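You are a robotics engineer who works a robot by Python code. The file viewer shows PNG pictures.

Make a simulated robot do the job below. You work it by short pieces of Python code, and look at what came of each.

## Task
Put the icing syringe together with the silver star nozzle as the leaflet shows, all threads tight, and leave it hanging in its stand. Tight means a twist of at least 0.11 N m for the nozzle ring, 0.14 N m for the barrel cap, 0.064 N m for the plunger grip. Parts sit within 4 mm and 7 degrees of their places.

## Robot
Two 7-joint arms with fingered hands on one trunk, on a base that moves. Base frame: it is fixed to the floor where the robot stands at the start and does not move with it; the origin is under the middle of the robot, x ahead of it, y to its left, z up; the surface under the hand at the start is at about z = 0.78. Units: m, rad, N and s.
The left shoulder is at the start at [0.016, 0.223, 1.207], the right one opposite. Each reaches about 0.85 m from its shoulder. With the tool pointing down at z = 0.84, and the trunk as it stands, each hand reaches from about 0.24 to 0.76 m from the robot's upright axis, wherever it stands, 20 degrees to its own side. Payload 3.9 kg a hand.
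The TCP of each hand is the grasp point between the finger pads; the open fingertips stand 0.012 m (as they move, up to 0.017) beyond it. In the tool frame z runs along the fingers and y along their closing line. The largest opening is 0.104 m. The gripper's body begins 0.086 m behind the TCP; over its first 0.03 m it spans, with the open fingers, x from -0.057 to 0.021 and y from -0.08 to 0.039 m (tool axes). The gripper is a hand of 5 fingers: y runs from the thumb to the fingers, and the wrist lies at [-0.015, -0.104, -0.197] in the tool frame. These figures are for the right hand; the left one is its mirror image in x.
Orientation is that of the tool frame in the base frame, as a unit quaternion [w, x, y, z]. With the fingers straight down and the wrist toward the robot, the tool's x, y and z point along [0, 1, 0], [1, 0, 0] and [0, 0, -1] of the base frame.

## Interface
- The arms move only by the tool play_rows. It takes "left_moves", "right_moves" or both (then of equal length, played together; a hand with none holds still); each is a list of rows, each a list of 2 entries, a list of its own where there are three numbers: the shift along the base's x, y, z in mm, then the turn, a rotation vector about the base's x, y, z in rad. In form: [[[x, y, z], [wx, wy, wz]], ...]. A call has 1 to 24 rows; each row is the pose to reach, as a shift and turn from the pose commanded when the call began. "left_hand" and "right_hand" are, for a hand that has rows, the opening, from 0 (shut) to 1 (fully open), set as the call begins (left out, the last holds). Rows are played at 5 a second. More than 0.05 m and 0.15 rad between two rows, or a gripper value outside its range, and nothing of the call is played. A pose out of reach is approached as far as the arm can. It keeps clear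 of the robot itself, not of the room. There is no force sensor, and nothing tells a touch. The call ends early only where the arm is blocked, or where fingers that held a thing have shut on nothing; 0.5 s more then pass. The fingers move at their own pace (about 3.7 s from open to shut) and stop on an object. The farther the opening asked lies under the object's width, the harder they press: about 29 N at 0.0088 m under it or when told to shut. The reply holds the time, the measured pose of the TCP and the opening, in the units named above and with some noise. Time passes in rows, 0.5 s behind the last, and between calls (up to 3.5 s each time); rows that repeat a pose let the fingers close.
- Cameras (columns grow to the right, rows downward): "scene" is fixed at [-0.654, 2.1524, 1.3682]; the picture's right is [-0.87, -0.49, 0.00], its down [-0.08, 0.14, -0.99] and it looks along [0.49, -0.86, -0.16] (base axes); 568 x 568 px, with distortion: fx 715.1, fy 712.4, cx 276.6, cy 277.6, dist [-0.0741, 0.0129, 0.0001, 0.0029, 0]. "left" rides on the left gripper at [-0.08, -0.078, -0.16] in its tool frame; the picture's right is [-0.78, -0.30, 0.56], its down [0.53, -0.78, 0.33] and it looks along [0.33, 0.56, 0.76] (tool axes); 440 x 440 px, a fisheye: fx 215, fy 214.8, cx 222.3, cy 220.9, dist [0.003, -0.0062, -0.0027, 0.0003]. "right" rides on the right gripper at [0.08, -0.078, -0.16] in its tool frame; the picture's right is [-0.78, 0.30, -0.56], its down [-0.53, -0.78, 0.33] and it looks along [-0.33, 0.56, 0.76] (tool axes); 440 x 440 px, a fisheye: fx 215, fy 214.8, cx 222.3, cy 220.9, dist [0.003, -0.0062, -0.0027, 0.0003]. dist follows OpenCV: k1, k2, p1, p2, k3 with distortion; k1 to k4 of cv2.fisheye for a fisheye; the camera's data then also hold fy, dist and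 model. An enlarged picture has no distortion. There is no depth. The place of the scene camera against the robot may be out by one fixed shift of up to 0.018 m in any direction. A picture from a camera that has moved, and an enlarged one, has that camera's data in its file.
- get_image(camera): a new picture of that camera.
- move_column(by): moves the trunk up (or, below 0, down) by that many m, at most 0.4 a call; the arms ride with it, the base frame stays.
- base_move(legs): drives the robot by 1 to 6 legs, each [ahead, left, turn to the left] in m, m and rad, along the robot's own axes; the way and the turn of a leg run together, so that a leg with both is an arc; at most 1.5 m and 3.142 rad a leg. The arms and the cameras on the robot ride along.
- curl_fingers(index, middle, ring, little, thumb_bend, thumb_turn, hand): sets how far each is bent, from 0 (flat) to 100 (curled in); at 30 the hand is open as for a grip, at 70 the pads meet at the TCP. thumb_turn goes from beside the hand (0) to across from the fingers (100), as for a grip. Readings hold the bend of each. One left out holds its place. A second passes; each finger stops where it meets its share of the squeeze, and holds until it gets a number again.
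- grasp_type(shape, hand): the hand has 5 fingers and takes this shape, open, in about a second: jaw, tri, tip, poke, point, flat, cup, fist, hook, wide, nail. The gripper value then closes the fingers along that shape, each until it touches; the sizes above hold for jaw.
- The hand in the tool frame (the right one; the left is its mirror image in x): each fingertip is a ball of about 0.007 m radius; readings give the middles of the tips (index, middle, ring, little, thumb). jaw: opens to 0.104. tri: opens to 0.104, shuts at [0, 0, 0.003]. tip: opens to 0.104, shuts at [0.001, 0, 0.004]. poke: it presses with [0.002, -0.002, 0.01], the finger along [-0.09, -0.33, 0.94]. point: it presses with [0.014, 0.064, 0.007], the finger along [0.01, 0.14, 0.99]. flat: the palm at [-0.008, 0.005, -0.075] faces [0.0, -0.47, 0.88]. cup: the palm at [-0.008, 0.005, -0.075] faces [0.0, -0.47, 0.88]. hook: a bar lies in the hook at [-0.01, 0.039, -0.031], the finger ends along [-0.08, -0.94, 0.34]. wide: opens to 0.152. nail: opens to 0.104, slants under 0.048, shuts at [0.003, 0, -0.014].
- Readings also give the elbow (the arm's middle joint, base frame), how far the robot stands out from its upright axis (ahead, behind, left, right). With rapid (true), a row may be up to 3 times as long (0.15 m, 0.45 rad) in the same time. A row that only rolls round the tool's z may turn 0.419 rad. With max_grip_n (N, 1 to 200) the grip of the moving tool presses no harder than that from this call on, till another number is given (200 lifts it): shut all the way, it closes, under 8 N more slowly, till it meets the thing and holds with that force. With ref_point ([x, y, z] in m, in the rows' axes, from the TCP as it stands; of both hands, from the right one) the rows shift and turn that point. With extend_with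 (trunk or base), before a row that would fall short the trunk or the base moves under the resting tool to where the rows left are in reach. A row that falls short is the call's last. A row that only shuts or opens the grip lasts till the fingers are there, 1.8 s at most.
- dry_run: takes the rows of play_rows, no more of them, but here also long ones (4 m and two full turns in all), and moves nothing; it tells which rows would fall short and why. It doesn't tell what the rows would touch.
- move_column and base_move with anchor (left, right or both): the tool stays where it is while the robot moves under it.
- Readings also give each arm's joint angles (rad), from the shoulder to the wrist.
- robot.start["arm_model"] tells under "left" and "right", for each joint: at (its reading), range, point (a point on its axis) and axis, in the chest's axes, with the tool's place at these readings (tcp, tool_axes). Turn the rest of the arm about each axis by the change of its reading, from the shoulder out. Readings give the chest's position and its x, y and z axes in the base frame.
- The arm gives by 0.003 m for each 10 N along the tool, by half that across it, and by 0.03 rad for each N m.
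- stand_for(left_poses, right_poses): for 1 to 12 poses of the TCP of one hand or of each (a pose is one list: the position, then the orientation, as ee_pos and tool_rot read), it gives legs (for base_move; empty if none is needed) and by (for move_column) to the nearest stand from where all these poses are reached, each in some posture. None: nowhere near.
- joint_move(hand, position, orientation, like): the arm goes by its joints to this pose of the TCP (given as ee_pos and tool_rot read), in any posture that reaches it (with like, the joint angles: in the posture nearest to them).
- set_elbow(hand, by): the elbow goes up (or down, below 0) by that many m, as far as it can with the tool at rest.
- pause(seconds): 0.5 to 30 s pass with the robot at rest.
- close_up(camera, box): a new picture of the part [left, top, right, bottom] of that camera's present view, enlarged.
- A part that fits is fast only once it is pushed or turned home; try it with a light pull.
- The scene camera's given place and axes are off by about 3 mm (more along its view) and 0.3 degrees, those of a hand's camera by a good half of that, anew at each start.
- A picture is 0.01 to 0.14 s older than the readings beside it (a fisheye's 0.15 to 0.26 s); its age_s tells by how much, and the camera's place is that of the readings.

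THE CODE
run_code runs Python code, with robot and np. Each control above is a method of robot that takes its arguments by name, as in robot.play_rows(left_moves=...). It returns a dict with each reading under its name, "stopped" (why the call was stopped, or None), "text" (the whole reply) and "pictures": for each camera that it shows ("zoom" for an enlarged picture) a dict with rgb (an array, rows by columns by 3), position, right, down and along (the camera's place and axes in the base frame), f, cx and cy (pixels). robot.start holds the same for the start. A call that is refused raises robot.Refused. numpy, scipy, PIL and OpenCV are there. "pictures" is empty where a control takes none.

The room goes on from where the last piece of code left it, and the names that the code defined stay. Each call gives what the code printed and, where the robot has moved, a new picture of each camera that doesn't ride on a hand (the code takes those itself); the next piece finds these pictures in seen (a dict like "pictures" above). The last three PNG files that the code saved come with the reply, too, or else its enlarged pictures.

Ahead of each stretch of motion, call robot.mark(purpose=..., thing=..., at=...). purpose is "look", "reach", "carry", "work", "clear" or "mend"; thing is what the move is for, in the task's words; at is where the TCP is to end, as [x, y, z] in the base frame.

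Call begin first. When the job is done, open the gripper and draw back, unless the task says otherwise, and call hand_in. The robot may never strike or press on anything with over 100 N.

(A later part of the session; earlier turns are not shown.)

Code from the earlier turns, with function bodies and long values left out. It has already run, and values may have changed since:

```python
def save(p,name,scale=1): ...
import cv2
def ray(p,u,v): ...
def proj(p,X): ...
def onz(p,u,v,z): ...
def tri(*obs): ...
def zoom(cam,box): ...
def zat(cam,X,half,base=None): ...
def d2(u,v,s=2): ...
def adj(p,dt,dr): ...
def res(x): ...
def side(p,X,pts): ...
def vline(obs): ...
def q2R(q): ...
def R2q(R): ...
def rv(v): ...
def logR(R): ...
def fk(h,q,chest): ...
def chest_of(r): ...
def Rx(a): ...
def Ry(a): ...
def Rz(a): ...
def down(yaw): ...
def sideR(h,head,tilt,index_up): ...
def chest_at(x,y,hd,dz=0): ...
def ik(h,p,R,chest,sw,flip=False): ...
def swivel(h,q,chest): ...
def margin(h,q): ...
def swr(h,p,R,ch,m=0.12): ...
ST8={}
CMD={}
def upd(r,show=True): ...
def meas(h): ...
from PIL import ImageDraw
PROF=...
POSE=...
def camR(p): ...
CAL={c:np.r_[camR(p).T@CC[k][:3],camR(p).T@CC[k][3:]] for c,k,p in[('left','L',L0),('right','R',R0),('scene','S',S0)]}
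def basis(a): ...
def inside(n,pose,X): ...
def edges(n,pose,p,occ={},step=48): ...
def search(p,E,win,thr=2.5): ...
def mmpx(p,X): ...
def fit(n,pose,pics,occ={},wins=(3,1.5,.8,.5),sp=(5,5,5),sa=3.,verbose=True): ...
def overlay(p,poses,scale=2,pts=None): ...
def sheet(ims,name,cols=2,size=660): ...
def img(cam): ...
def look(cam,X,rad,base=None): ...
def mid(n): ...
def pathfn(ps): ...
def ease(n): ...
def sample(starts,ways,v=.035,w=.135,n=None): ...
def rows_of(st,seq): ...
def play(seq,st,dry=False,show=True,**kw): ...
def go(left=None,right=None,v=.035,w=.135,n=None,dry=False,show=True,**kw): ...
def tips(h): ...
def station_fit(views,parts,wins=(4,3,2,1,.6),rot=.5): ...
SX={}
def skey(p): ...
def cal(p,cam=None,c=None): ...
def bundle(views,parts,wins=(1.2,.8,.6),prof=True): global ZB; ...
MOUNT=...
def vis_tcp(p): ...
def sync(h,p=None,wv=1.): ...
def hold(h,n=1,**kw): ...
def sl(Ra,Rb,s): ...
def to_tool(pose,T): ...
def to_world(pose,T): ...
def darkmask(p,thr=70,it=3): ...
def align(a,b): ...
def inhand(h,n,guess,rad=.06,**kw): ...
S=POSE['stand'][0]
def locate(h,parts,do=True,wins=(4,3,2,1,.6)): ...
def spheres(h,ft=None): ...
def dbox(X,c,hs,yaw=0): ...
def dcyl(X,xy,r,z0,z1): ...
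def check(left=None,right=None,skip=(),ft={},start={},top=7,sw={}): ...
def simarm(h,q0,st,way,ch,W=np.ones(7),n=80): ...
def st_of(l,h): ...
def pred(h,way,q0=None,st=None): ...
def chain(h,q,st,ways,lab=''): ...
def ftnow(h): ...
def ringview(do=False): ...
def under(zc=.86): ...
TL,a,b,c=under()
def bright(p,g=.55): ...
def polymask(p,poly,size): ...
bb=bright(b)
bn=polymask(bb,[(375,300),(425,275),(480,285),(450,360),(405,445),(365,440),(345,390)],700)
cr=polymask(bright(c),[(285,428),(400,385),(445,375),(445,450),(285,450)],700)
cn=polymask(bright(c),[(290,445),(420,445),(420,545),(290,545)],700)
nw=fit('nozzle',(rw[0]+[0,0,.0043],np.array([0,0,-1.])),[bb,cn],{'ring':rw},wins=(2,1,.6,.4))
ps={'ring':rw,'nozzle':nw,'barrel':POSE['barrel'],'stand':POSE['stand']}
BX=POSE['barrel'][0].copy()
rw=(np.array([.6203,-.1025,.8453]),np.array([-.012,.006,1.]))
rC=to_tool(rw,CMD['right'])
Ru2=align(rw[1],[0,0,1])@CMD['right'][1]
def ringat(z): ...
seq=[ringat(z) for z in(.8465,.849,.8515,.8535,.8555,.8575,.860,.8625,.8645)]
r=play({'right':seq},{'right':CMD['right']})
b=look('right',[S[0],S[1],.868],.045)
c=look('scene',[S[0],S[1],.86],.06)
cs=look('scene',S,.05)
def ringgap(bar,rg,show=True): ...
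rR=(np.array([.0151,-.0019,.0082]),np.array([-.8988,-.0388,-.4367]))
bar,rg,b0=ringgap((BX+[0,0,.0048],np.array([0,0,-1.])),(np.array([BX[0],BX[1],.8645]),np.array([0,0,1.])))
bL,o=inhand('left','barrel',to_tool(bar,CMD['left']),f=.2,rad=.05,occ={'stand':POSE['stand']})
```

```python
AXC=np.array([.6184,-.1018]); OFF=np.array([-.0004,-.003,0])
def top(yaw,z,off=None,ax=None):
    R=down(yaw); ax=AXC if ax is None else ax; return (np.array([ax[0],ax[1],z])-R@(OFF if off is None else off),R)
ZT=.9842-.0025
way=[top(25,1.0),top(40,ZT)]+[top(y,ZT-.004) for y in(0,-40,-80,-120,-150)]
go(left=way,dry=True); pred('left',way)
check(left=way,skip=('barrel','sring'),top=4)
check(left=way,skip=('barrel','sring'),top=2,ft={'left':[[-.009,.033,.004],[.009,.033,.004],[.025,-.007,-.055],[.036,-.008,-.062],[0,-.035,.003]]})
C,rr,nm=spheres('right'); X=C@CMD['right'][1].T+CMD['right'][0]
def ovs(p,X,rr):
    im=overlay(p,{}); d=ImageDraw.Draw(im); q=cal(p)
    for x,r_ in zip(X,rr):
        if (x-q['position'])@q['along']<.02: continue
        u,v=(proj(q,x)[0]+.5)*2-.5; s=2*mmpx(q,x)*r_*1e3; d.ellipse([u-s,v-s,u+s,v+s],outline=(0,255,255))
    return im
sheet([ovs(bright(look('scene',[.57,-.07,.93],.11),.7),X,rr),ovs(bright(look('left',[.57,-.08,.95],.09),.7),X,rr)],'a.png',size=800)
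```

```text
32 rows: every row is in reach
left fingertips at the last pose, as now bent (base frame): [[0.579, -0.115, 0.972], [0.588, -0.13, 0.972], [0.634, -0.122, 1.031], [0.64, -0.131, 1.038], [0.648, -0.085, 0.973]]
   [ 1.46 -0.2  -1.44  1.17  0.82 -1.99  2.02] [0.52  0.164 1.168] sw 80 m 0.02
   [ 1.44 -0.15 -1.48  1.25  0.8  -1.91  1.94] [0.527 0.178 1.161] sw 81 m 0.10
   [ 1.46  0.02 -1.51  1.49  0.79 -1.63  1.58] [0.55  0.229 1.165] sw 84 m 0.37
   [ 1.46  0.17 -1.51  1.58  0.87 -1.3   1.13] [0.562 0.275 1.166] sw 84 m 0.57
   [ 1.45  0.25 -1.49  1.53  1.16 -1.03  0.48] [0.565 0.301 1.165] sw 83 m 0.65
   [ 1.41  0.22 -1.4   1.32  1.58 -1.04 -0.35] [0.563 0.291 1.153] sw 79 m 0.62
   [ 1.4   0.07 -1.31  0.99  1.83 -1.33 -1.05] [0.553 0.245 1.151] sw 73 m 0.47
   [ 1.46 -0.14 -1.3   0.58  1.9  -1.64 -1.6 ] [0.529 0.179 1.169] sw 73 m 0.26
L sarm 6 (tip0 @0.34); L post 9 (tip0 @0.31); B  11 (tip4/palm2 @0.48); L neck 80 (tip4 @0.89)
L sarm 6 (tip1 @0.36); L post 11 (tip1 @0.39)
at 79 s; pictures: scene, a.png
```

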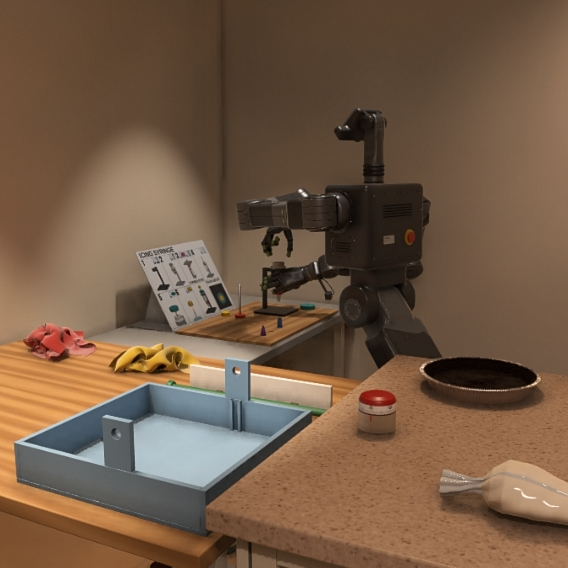

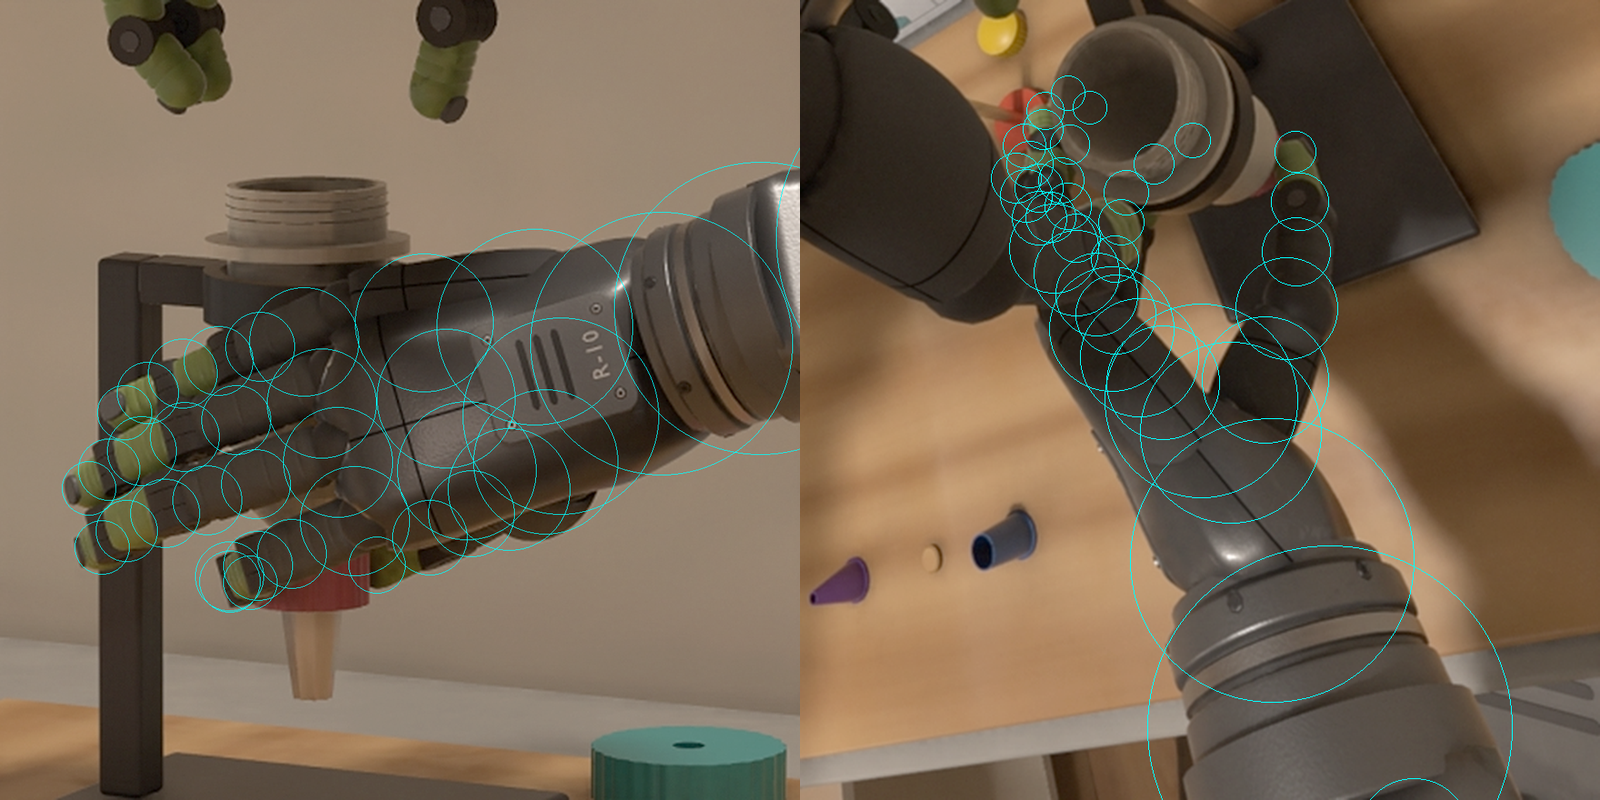

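```python
OFF=np.array([-.0003,-.0027,0]); Y0=35
robot.mark(purpose='reach',thing='barrel',at=top(Y0,ZT)[0].tolist())
r=go(left=[top(25,.998),top(Y0,ZT)],v=.012,left_hand=.54)
PROF['barrel'][-3:]=[(20.,0),(19.1,1.),(19.1,84),(0,84)]
def topfit():
    p0=img('left'); z=look('left',POSE['barrel'][0]-[0,0,.015],.05,p0)
    T,v=locate('left',['barrel','stand']+[k for k in('grip','plunger','cap') if k in POSE],do=False)
    print('barrel in L',to_tool(POSE['barrel'],T)); return T,z
TL,z=topfit()
cs=look('scene',S,.05)
sheet([overlay(z,POSE),overlay(cs,POSE,pts=np.array(ST8['left_fingertips'])@TL[1].T+TL[0])],'a.png',size=700)
```

```text
L [0.6202, -0.1017, 0.9796] w 0.0559 q [1.546, -0.225, -1.607, 1.094, 1.018, -1.904, 2.14] el [0.5151, 0.1569, 1.196] sw 91
R [0.6169, -0.0991, 0.8794] w 0.0287 q [0.553, 0.674, -1.096, 1.99, -0.136, -0.717, -0.314] el [0.1969, -0.3161, 0.9819] sw 61
  left err mm [-0.2 -1.7 -2.1] deg [ 0.16  0.3  -0.03] rows 6
left [ 0.6013 -0.2118  1.1398] world dt [1.7971 1.0928 2.6407] dr [-1.1869 -0.318  -0.0336] rms 0.7762304697173521
  true-cmd mm [0.8 0.5 0.7] deg [ 0.04  0.41 -0.12] true-reading [1.  2.2 2.8]
barrel in L (array([-0.0008, -0.003 , -0.0018]), array([ 0.0031, -0.0005,  1.    ]))
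at 80 s; pictures: scene, a.png
```

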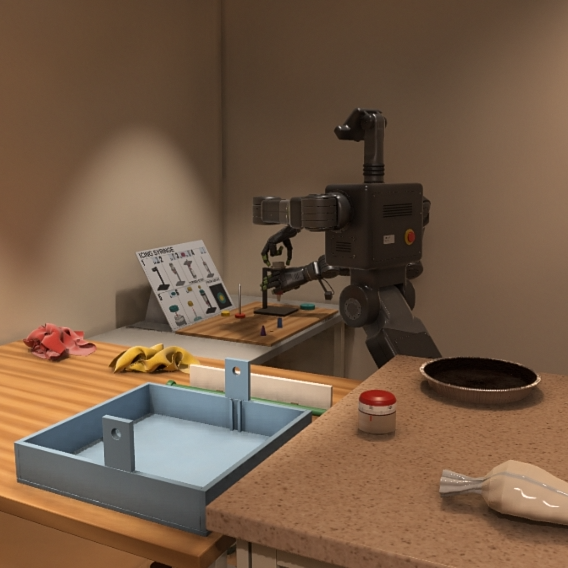

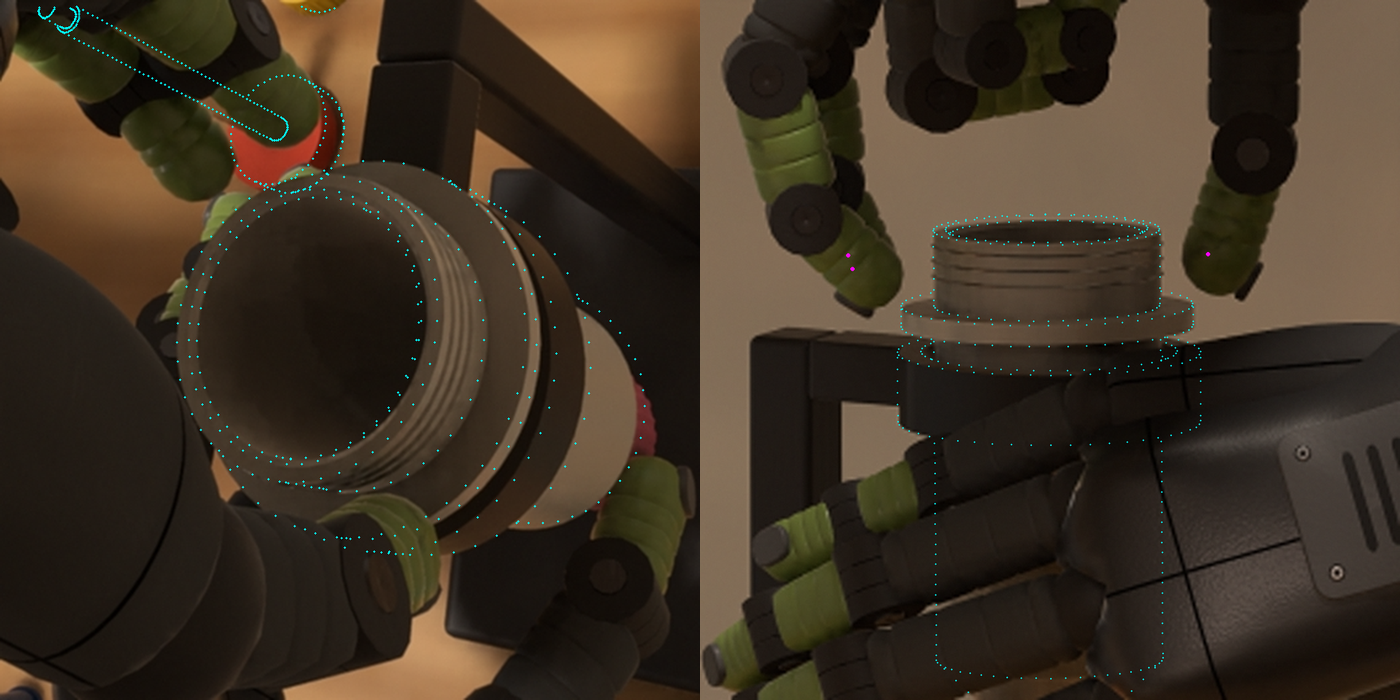

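```python
TL,v=locate('left',['stand','grip','plunger'],do=False,wins=(2,1,.6))
csm=polymask(bright(cs,.8),[(150,150),(550,150),(550,325),(400,350),(150,335)],700)
bar=fit('barrel',(bar[0],np.array([-.02,.02,-.9996])),[z,csm],{'stand':POSE['stand']},wins=(2,1,.6,.4))
zr=polymask(z,[(590,370),(680,370),(680,460),(600,520),(585,515)],700)
rg=fit('ring',(bar[0]+bar[1]*.1194,np.array([0,0,1.])),[zr,polymask(bright(look('scene',[S[0],S[1],.86],.06)),[(268,322),(400,250),(445,235),(445,352),(268,352)],700)],{'barrel':bar},wins=(2,1,.6),sa=.5)
POSE['barrel']=bar
sheet([overlay(z,dict(POSE,ring=rg)),overlay(cs,POSE)],'a.png',size=700); print(to_tool(bar,TL))
```

```text
left [ 0.6013 -0.2118  1.1398] world dt [0.5591 1.348  0.0012] dr [ 0.0998  0.0749 -0.0137] rms 0.6466622896753754
  true-cmd mm [-0.5  0.9 -1.8] deg [ 0.12  0.43 -0.12] true-reading [-0.3  2.6  0.3]
barrel o [ 0.6184 -0.1029  0.9836] a [-0.032   0.0316 -0.999 ] n [152, 142] rms 0.55 d mm [-0.7566 -1.0656 -0.5819]
ring o [ 0.6161 -0.0988  0.8654] a [ 0.0009 -0.0005  1.    ] n [8, 45] rms 0.60 d mm [1.5166 0.3411 1.0408]
(array([-0.0023, -0.0034, -0.0037]), array([ 0.0383, -0.0033,  0.9993]))
at 80 s; pictures: a.png
```

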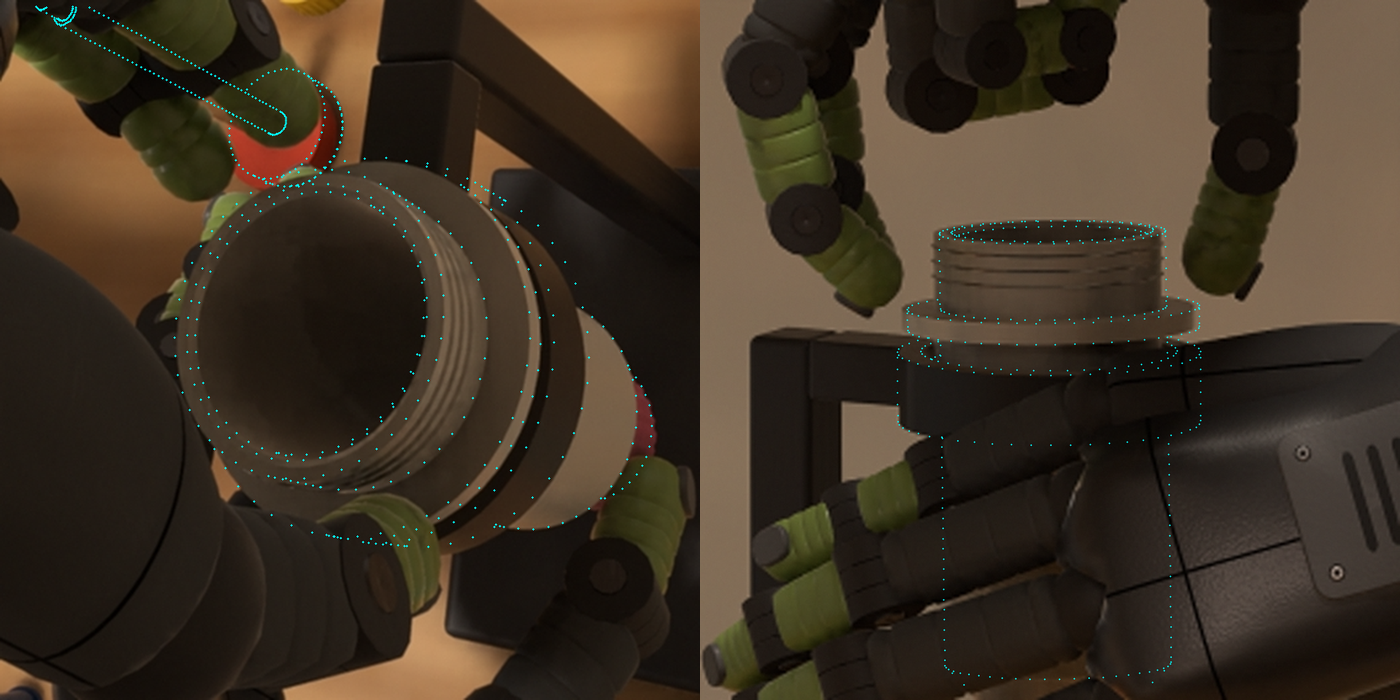

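```python
robot.mark(purpose='work',thing='nozzle ring',at=top(-145,ZT-.001)[0].tolist())
pr=(CMD['right'][0]+[.0016,-.0023,0],CMD['right'][1])
r=play({'left':[CMD['left']]*5,'right':[pr]*5},dict(CMD),left_hand=0.,max_grip_n=11); print(r['left_fingertips'],r['right_fingertips'])
bar,rg,b1=ringgap((np.array([.6185,-.1018,.9835]),np.array([0,0,-1.])),(np.array([.6182,-.1018,.8645]),np.array([0,0,1.])),show=False)
def turn(y0,y1,z0,z1,step=13,off=None,ax=None,**kw):
    n=int(np.ceil(abs(y1-y0)/step))+1; s=ease(n)
    return play({'left':[top(y0+(y1-y0)*t,z0+(z1-z0)*t,off,ax) for t in s]},{'left':CMD['left']},**kw)
try: r=turn(Y0,-145,ZT,ZT-.001)
except robot.Refused as e:
    print('refused',e); r=turn(Y0,-145,ZT,ZT-.001,step=8)
print(r['t'],r['left_fingertips'],r['right_fingertips'])
bar,rg,b2=ringgap((bar[0]-[0,0,.001],bar[1]),rg)
sheet([b0,b1,b2],'b.png',cols=3,size=520)
```

```text
L [0.6202, -0.1015, 0.9797] w 0.0377 q [1.546, -0.223, -1.609, 1.096, 1.018, -1.904, 2.138] el [0.5151, 0.1569, 1.196] sw 91
R [0.6177, -0.0996, 0.8788] w 0.0287 q [0.555, 0.677, -1.096, 1.986, -0.133, -0.71, -0.314] el [0.1985, -0.3197, 0.983] sw 61
  left err mm [-0.2 -1.5 -2. ] deg [ 0.21  0.41 -0.38] rows 5
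  right err mm [-2.2  0.9 -1. ] deg [-0.02  0.    0.22] rows 5
[[-0.0089, 0.0264, 0.0045], [0.0098, 0.0248, 0.0045], [0.0249, -0.007, -0.0587], [0.0361, -0.0077, -0.0647], [-0.0001, -0.0297, 0.0032]] [[0.0059, 0.0178, 0.0035], [-0.0111, 0.0617, 0.004], [-0.0275, 0.0631, 0.0], [-0.043, 0.0573, -0.0194], [0.0068, -0.0253, 0.0042]]
barrel o [ 0.6194 -0.1019  0.9837] a [-0.0101  0.0031 -0.9999] n [167] rms 0.56 d mm [ 0.8887 -0.1219  0.2159]
ring o [ 0.618  -0.1019  0.8648] a [ 0.0012 -0.0001  1.    ] n [52] rms 0.58 d mm [-0.2216 -0.119   0.3224]
gap scene 3.60  hand cam 3.99 nozzle 4.14 ring axis [ 0.0046 -0.0031  1.    ] in hand (array([ 0.0152, -0.0019,  0.0081]), array([-0.9043, -0.0394, -0.4251]))
L [0.6155, -0.1037, 0.9791] w 0.0378 q [1.494, -0.087, -1.433, 0.668, 2.04, -1.536, -1.497] el [0.5375, 0.1964, 1.1739] sw 81
R [0.6188, -0.1002, 0.8782] w 0.0287 q [0.559, 0.681, -1.094, 1.991, -0.129, -0.716, -0.314] el [0.202, -0.3173, 0.9809] sw 61
  left err mm [-0.9 -0.1 -1.6] deg [ 0.26  0.25 -0.03] rows 15
85.4 [[-0.0079, 0.0251, 0.0035], [0.0093, 0.0239, 0.004], [0.0254, -0.0051, -0.0658], [0.037, -0.0064, -0.071], [-0.0007, -0.0287, 0.0031]] [[0.0066, 0.0186, 0.0036], [-0.0111, 0.0617, 0.004], [-0.0275, 0.0631, 0.0], [-0.043, 0.0573, -0.0194], [0.0068, -0.0253, 0.0042]]
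barrel o [ 0.6183 -0.1019  0.983 ] a [-0.0022 -0.0015 -1.    ] n [127] rms 0.76 d mm [-1.1006  0.0037  0.3218]
ring o [ 0.6179 -0.1019  0.865 ] a [-0.      0.0002  1.    ] n [50] rms 0.68 d mm [-0.0348 -0.03    0.1517]
gap scene 2.76  hand cam 3.15 nozzle 2.64 ring axis [0.0062 0.0075 1.    ] in hand (array([ 0.0152, -0.002 ,  0.0081]), array([-0.903 , -0.0297, -0.4287]))
at 85 s; pictures: scene, a.png, b.png
```

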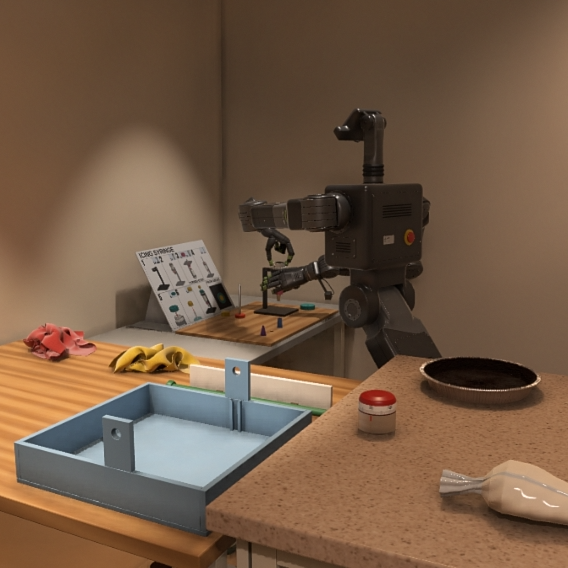

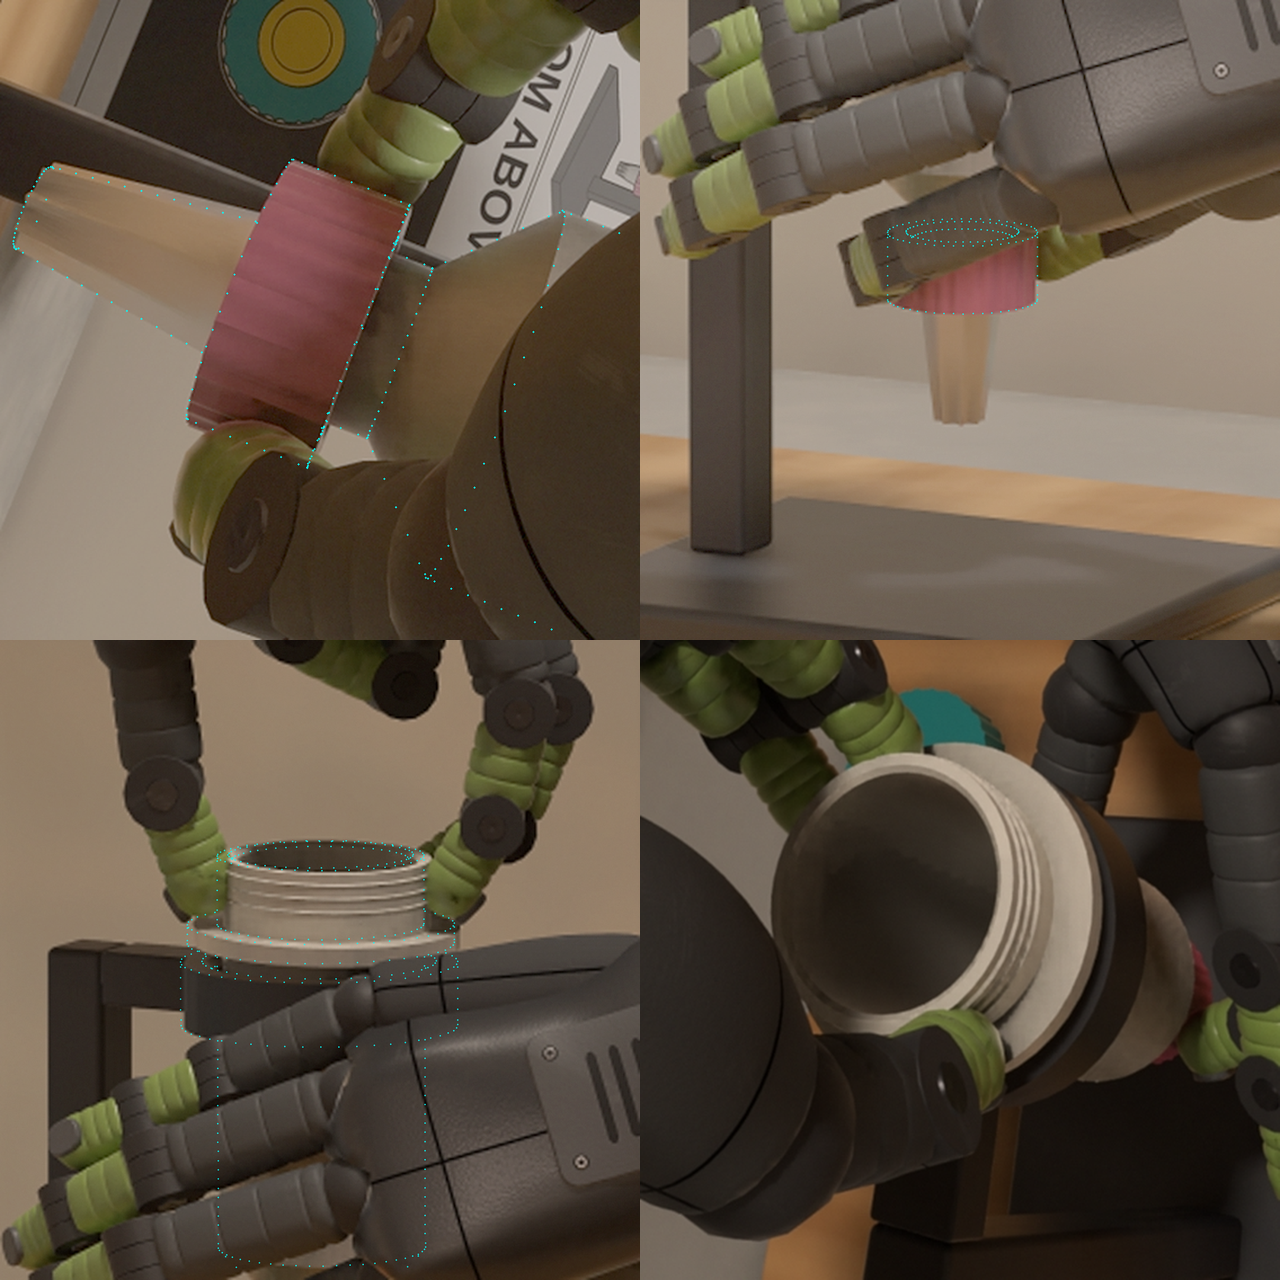

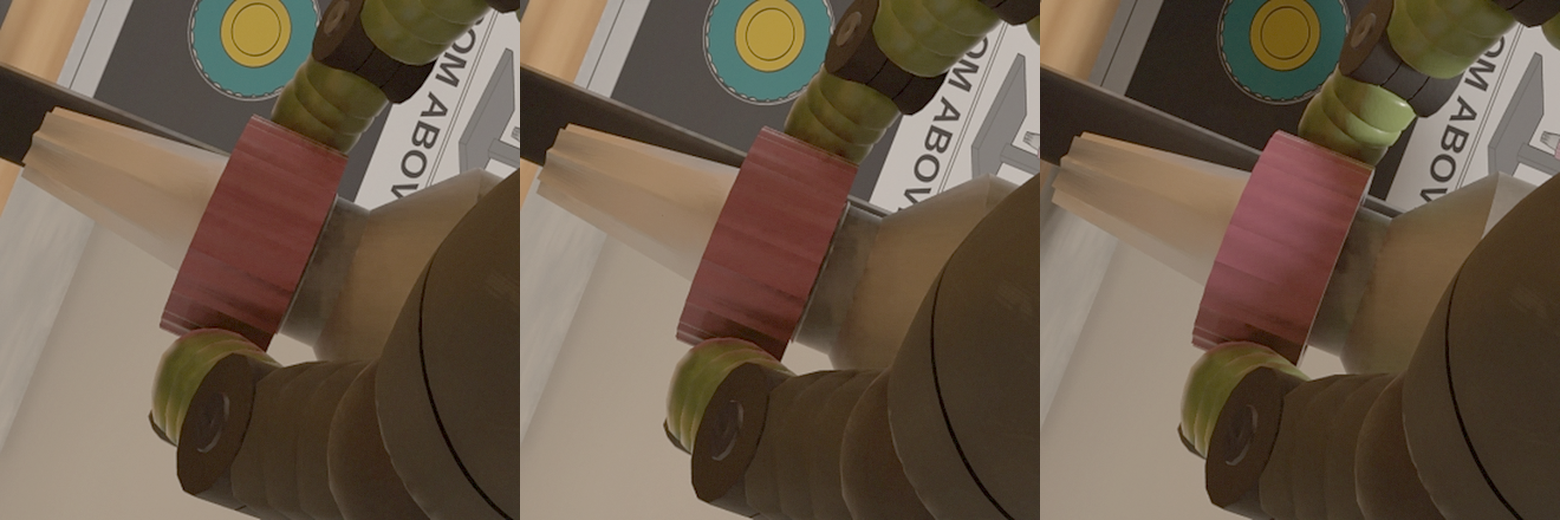

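```python
def back(y0,y1,z,opening,nh=3,off=None,ax=None,step=20):
    n=int(np.ceil(abs(y1-y0)/step))+1
    seq=[CMD['left']]*nh+[top(y0+(y1-y0)*t,z,off,ax) for t in ease(n)]
    return play({'left':seq},{'left':CMD['left']},left_hand=opening,show=False)
robot.mark(purpose='work',thing='nozzle ring',at=top(-145,ZT-.002)[0].tolist())
r=back(-145,Y0,ZT-.0007,.53)
r=hold('left',1,left_hand=0.,max_grip_n=11)
r=turn(Y0,-145,ZT-.0007,ZT-.0017); print(r['t'],r['left_fingertips'],r['right_fingertips'])
bar,rg,b3=ringgap((np.array([.6175,-.1022,.9815]),np.array([0,0,-1.])),rg)
sheet([b2,b3],'b.png',cols=2,size=620)
```

```text
left t 91.2 w 0.0375 [57.0, 58.0, 99.0, 100.0, 55.0, 100.0] [[-0.0083, 0.0243, 0.0043], [0.0084, 0.0221, 0.0038], [0.0254, -0.0072, -0.0615], [0.0355, -0.0079, -0.067], [-0.0008, -0.0299, 0.0025]] [0.6188, -0.0992, 0.9785]
L [0.6165, -0.105, 0.9785] w 0.0372 q [1.496, -0.082, -1.452, 0.679, 2.058, -1.525, -1.499] el [0.5413, 0.1955, 1.1804] sw 82
R [0.6187, -0.1, 0.878] w 0.0287 q [0.557, 0.679, -1.096, 1.988, -0.131, -0.714, -0.314] el [0.1991, -0.3157, 0.983] sw 61
  left err mm [ 0.1 -1.4 -1.5] deg [ 0.15  0.05 -0.18] rows 15
94.7 [[-0.0083, 0.0243, 0.0043], [0.009, 0.0223, 0.0038], [0.0261, -0.0035, -0.0661], [0.0373, -0.0047, -0.0706], [-0.0008, -0.0299, 0.0025]] [[0.0066, 0.0186, 0.0036], [-0.0111, 0.0617, 0.004], [-0.0275, 0.0631, 0.0], [-0.043, 0.0573, -0.0194], [0.0068, -0.0253, 0.0042]]
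barrel o [ 0.6166 -0.1017  0.9812] a [ 0.0104 -0.0083 -0.9999] n [154] rms 0.73 d mm [-0.8549  0.4993 -0.2912]
ring o [ 0.6179 -0.1019  0.8644] a [-0.0011  0.      1.    ] n [48] rms 0.68 d mm [ 0.0042 -0.0005 -0.6185]
gap scene 1.56  hand cam 2.23 nozzle 1.76 ring axis [0.0078 0.0103 0.9999] in hand (array([ 0.0153, -0.002 ,  0.0082]), array([-0.903 , -0.0266, -0.429 ]))
at 95 s; pictures: scene, a.png, b.png
```

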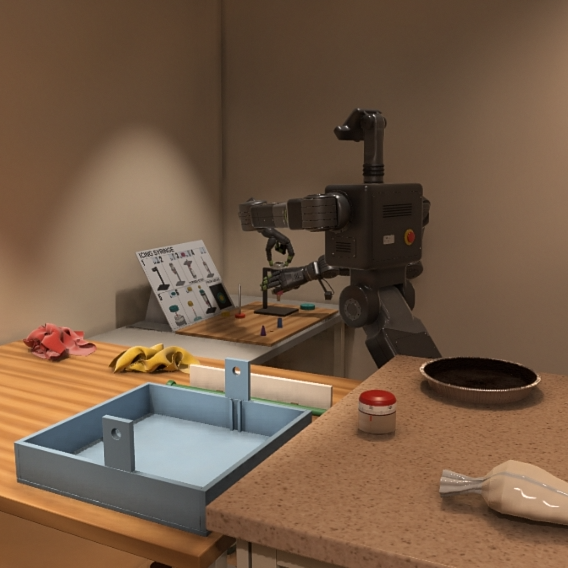

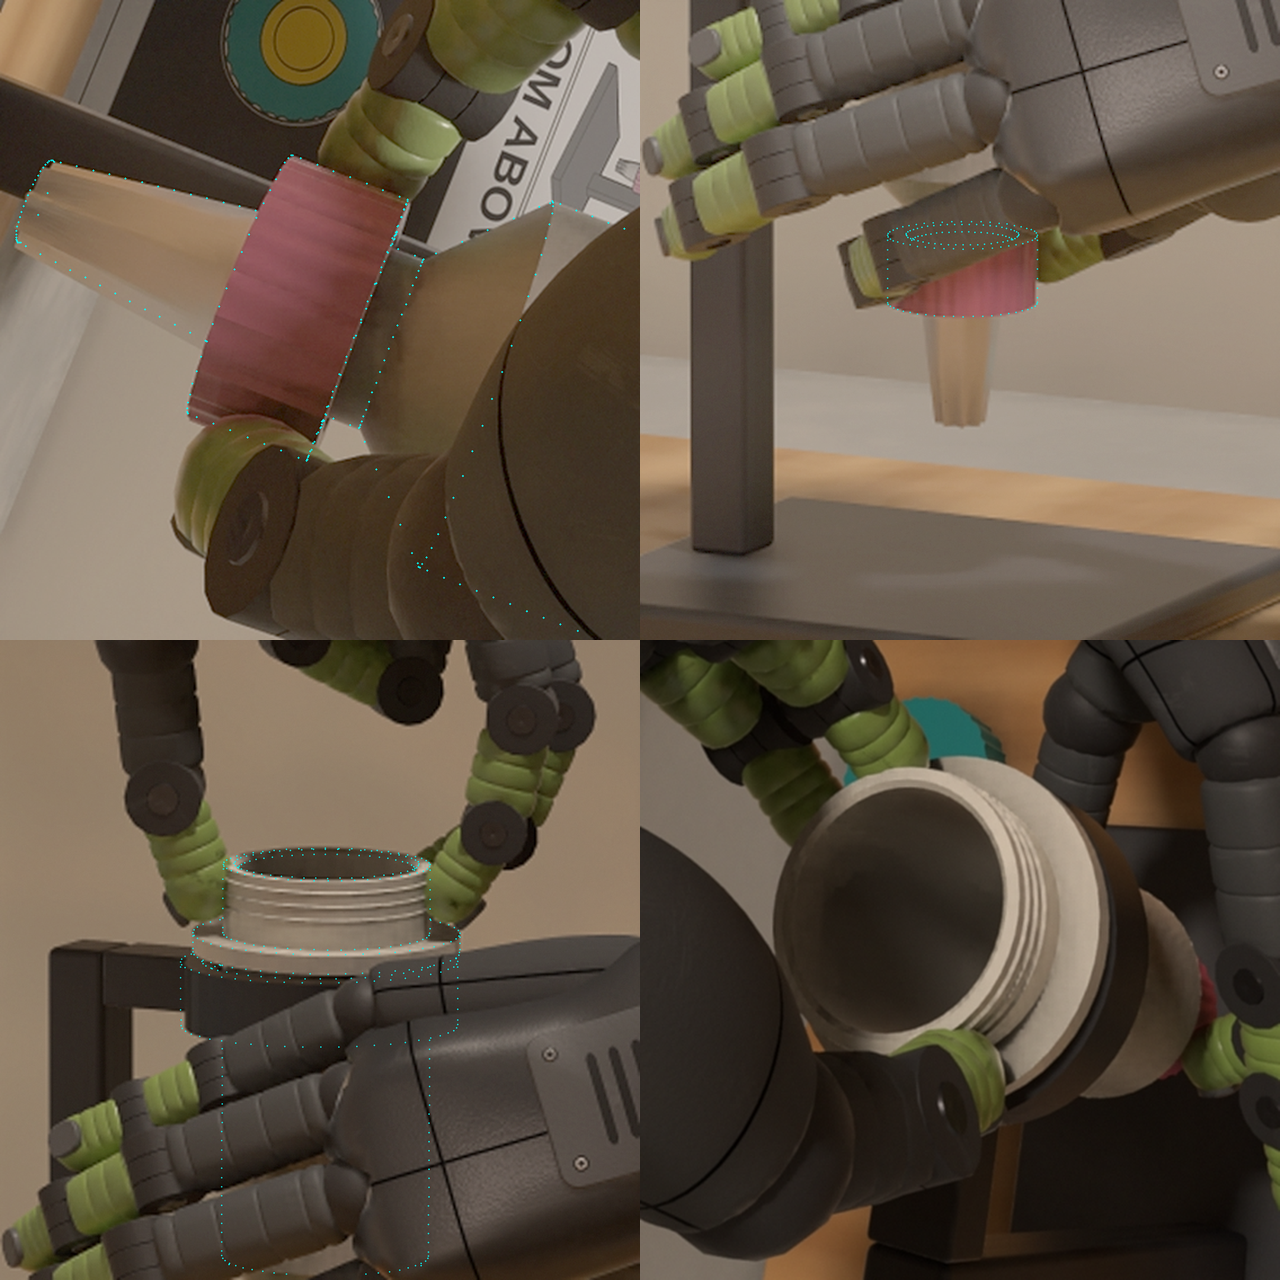

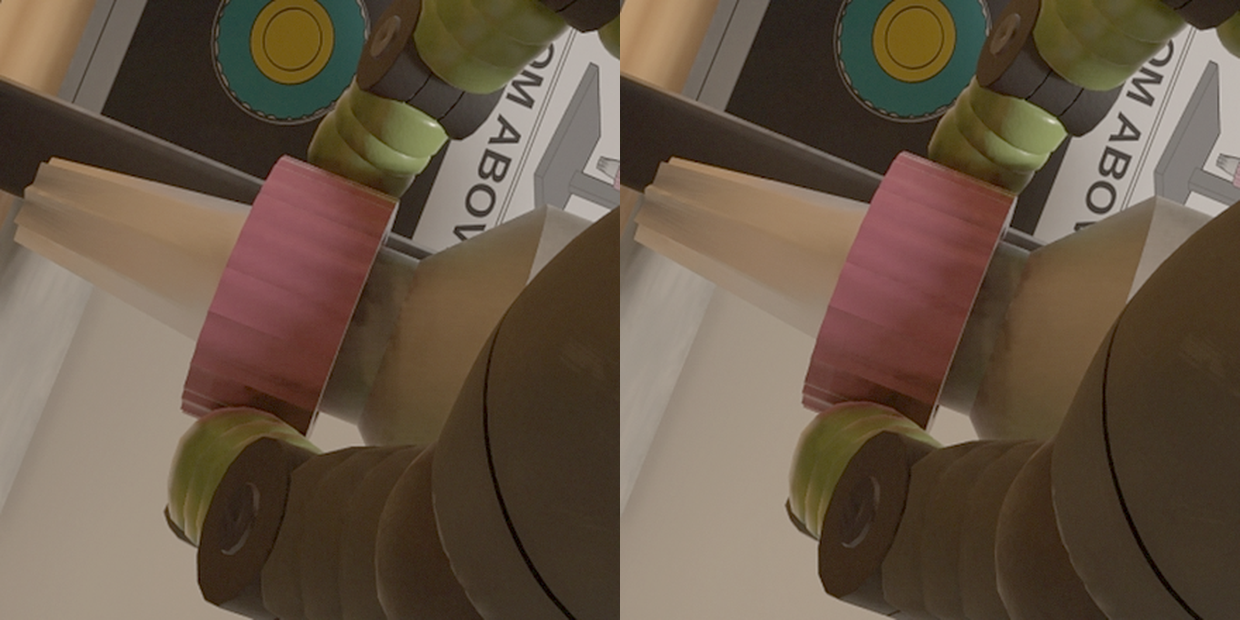

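```python
OFF=np.array([-.0003,-.0017,0])
r=back(-145,Y0,ZT-.002,.53)
r=robot.curl_fingers(hand='right',index=64,thumb_bend=63,thumb_turn=96); upd(r,False); print(r['t'],r['right_bend'],r['right_fingertips'],r['right_grip_width'])
bar,rg,b4=ringgap((np.array([.6184,-.1018,.9815]),np.array([0,0,-1.])),rg)
sheet([b3,b4],'b.png',cols=2,size=620)
```

```text
99.7 [61.0, 28.0, 28.0, 30.0, 47.0, 98.0] [[0.0054, 0.0164, 0.0052], [-0.0111, 0.0617, 0.004], [-0.0275, 0.0631, 0.0], [-0.043, 0.0573, -0.0194], [0.0036, -0.026, 0.0041]] 0.0288
barrel o [ 0.6183 -0.1011  0.9822] a [ 0.0022 -0.0094 -1.    ] n [148] rms 0.76 d mm [-0.0513  0.7077  0.6734]
ring o [ 0.6178 -0.1021  0.8653] a [-0.0013  0.0002  1.    ] n [47] rms 0.70 d mm [-0.1875 -0.1136  0.938 ]
gap scene 1.58  hand cam 1.91 nozzle 1.31 ring axis [0.0075 0.0292 0.9996] in hand (array([ 0.015 , -0.0028,  0.0085]), array([-0.8995, -0.0086, -0.4369]))
at 100 s; pictures: scene, a.png, b.png
```

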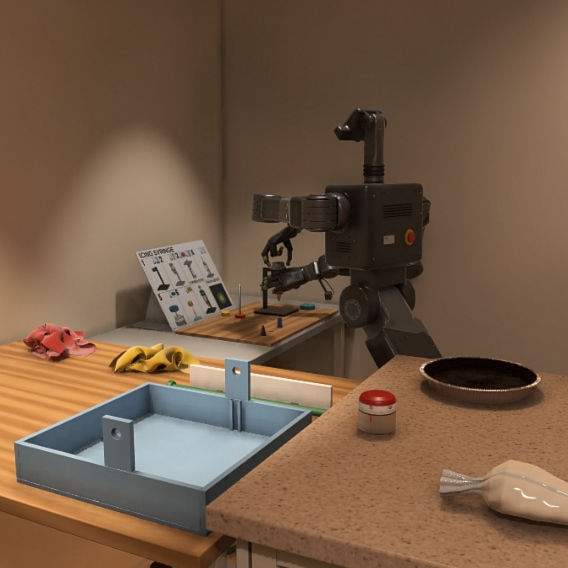

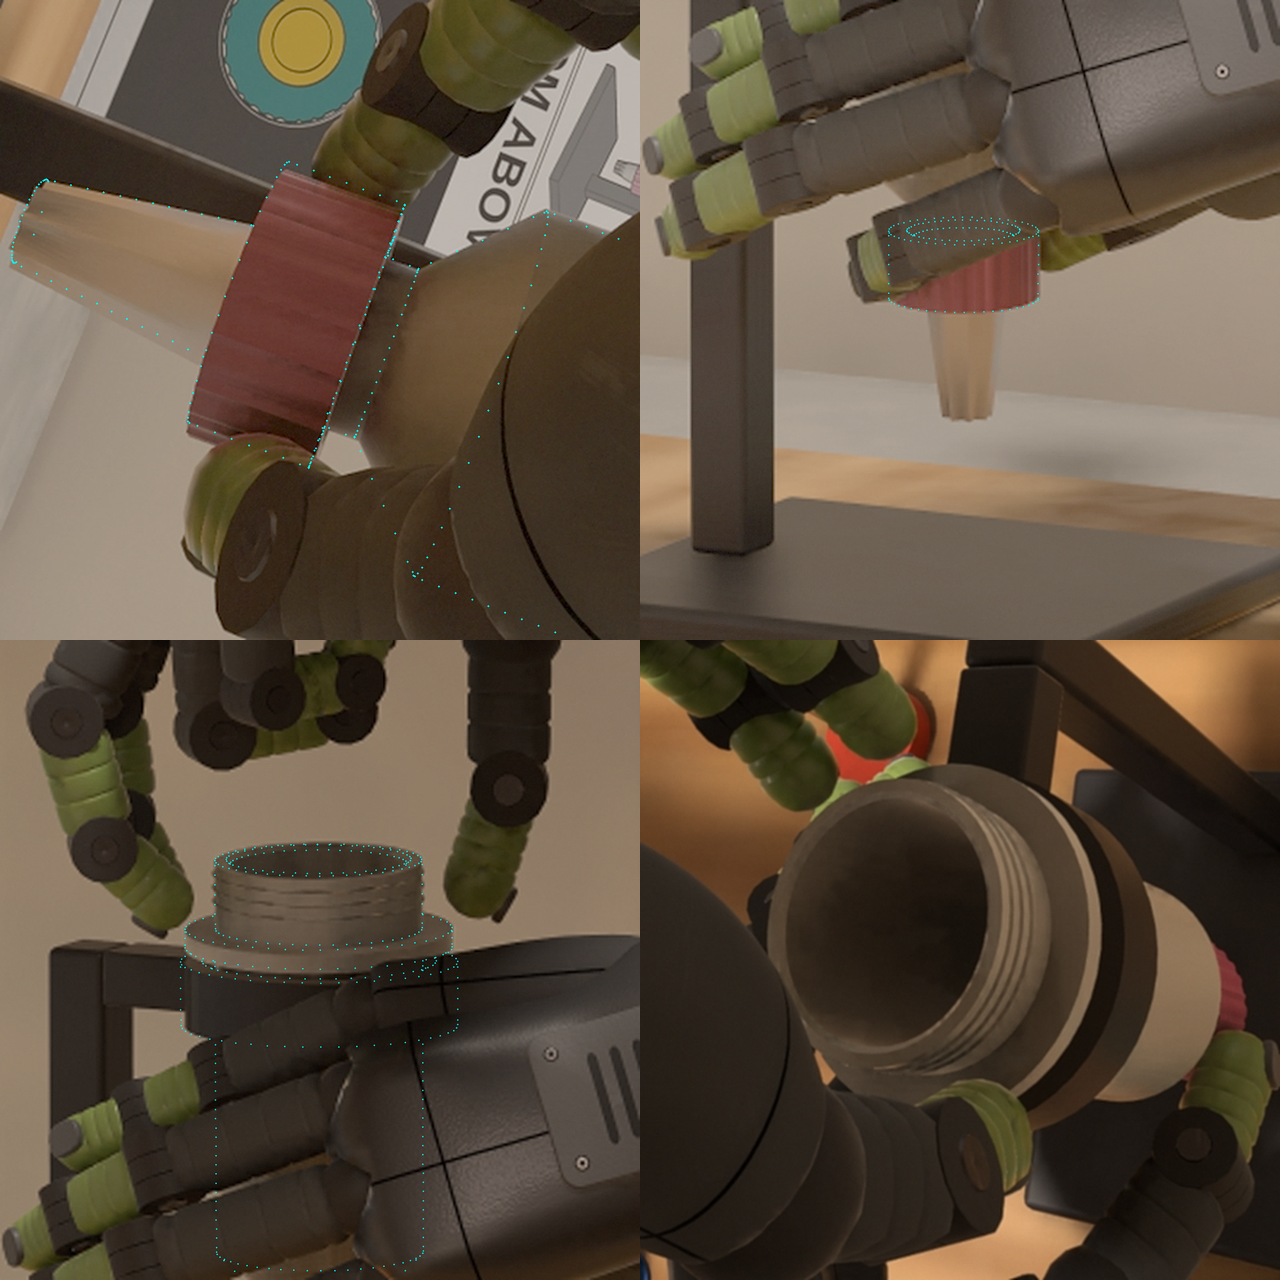

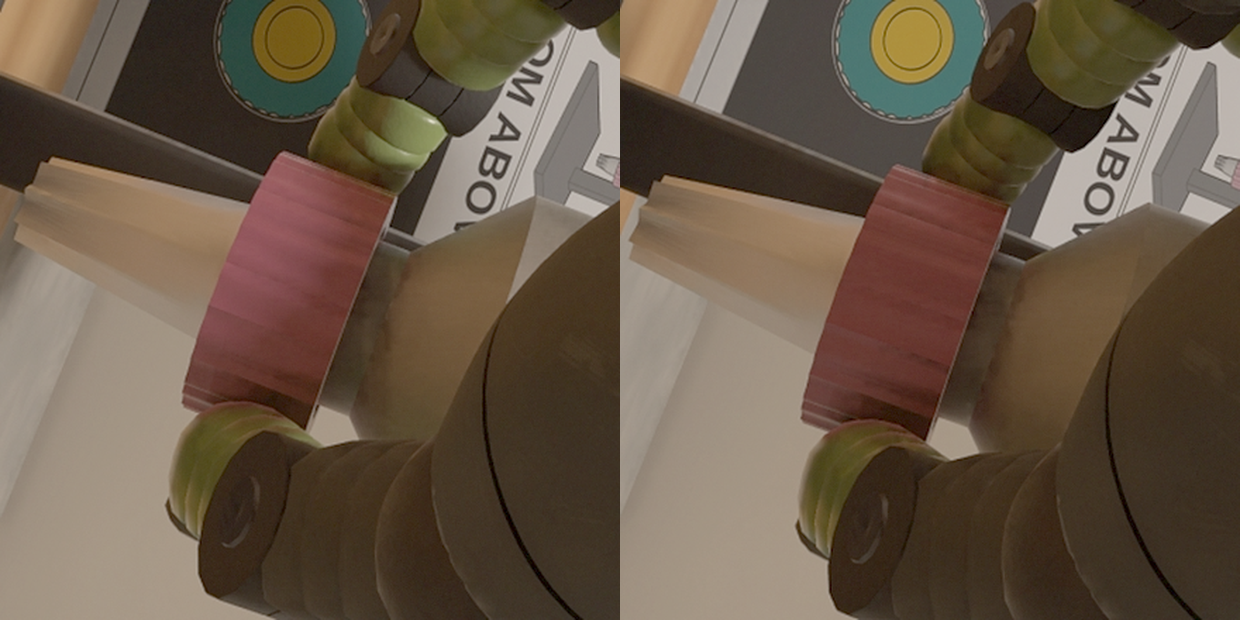

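```python
def rotdev(h):
    p=img(h); R=camR(cal(p,c=CAL[h]))@MOUNT[h][1].T; e=logR(R@CMD[h][1].T)*1e3
    rh=-(CMD[h][1]@np.array([.015 if h=='left' else -.015,-.104,-.197])); rh/=np.linalg.norm(rh)
    print('  dev',h,e.round(1),'about wrist line %.1f mrad'%(e@rh),'q',ST8[h+'_joint angles'][4:]); return e
r=hold('left',1,left_hand=0.,max_grip_n=13); rotdev('left'); rotdev('right')
r=turn(Y0,-145,ZT-.002,ZT-.0028); print(r['t'],r['left_fingertips'],r['right_fingertips']); rotdev('left'); rotdev('right')
bar,rg,b5=ringgap((np.array([.618,-.102,.9805]),np.array([0,0,-1.])),rg)
sheet([b4,b5],'b.png',cols=2,size=620)
```

```text
left t 101.3 w 0.0381 [56.0, 56.0, 99.0, 100.0, 55.0, 100.0] [[-0.0085, 0.0259, 0.0041], [0.0076, 0.0252, 0.0037], [0.0246, -0.0075, -0.0604], [0.036, -0.0083, -0.0673], [0.0004, -0.028, 0.0025]] [0.6185, -0.0999, 0.9783]
  dev left [-3.5  2.1  0.5] about wrist line -1.5 mrad q [1.072, -1.876, 2.168]
  dev right [-0.9  0.2  3.5] about wrist line -2.4 mrad q [-0.129, -0.712, -0.314]
L [0.6164, -0.1025, 0.9771] w 0.0369 q [1.466, -0.086, -1.372, 0.674, 1.976, -1.553, -1.494] el [0.5373, 0.1942, 1.1701] sw 77
R [0.6185, -0.0999, 0.8782] w 0.0288 q [0.557, 0.679, -1.094, 1.988, -0.133, -0.71, -0.312] el [0.198, -0.3178, 0.9827] sw 61
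  left err mm [-0.8  0.5 -1.8] deg [ 0.    0.26 -0.03] rows 15
104.8 [[-0.0093, 0.0248, 0.0034], [0.0076, 0.0252, 0.0037], [0.0263, -0.0051, -0.0663], [0.0373, -0.0053, -0.0699], [0.0012, -0.0282, 0.0027]] [[0.0047, 0.0166, 0.004], [-0.0111, 0.0617, 0.004], [-0.0275, 0.0631, 0.0], [-0.043, 0.0573, -0.0194], [0.0043, -0.0256, 0.0032]]
  dev left [ 0.9  1.5 -1.6] about wrist line 0.7 mrad q [1.976, -1.553, -1.494]
  dev right [-0.6 -0.2  2.7] about wrist line -1.8 mrad q [-0.133, -0.71, -0.312]
barrel o [ 0.617  -0.1015  0.9817] a [ 0.0101 -0.0105 -0.9999] n [154] rms 0.66 d mm [-1.0412  0.5269  1.2486]
ring o [ 0.6178 -0.102   0.866 ] a [-0.002   0.0006  1.    ] n [40] rms 0.62 d mm [0.0772 0.0337 0.6948]
gap scene 0.47  hand cam 1.09 nozzle 0.77 ring axis [ 0.0015 -0.0026  1.    ] in hand (array([ 0.0143, -0.0026,  0.0081]), array([-0.9028, -0.0396, -0.4282]))
at 105 s; pictures: scene, a.png, b.png
```

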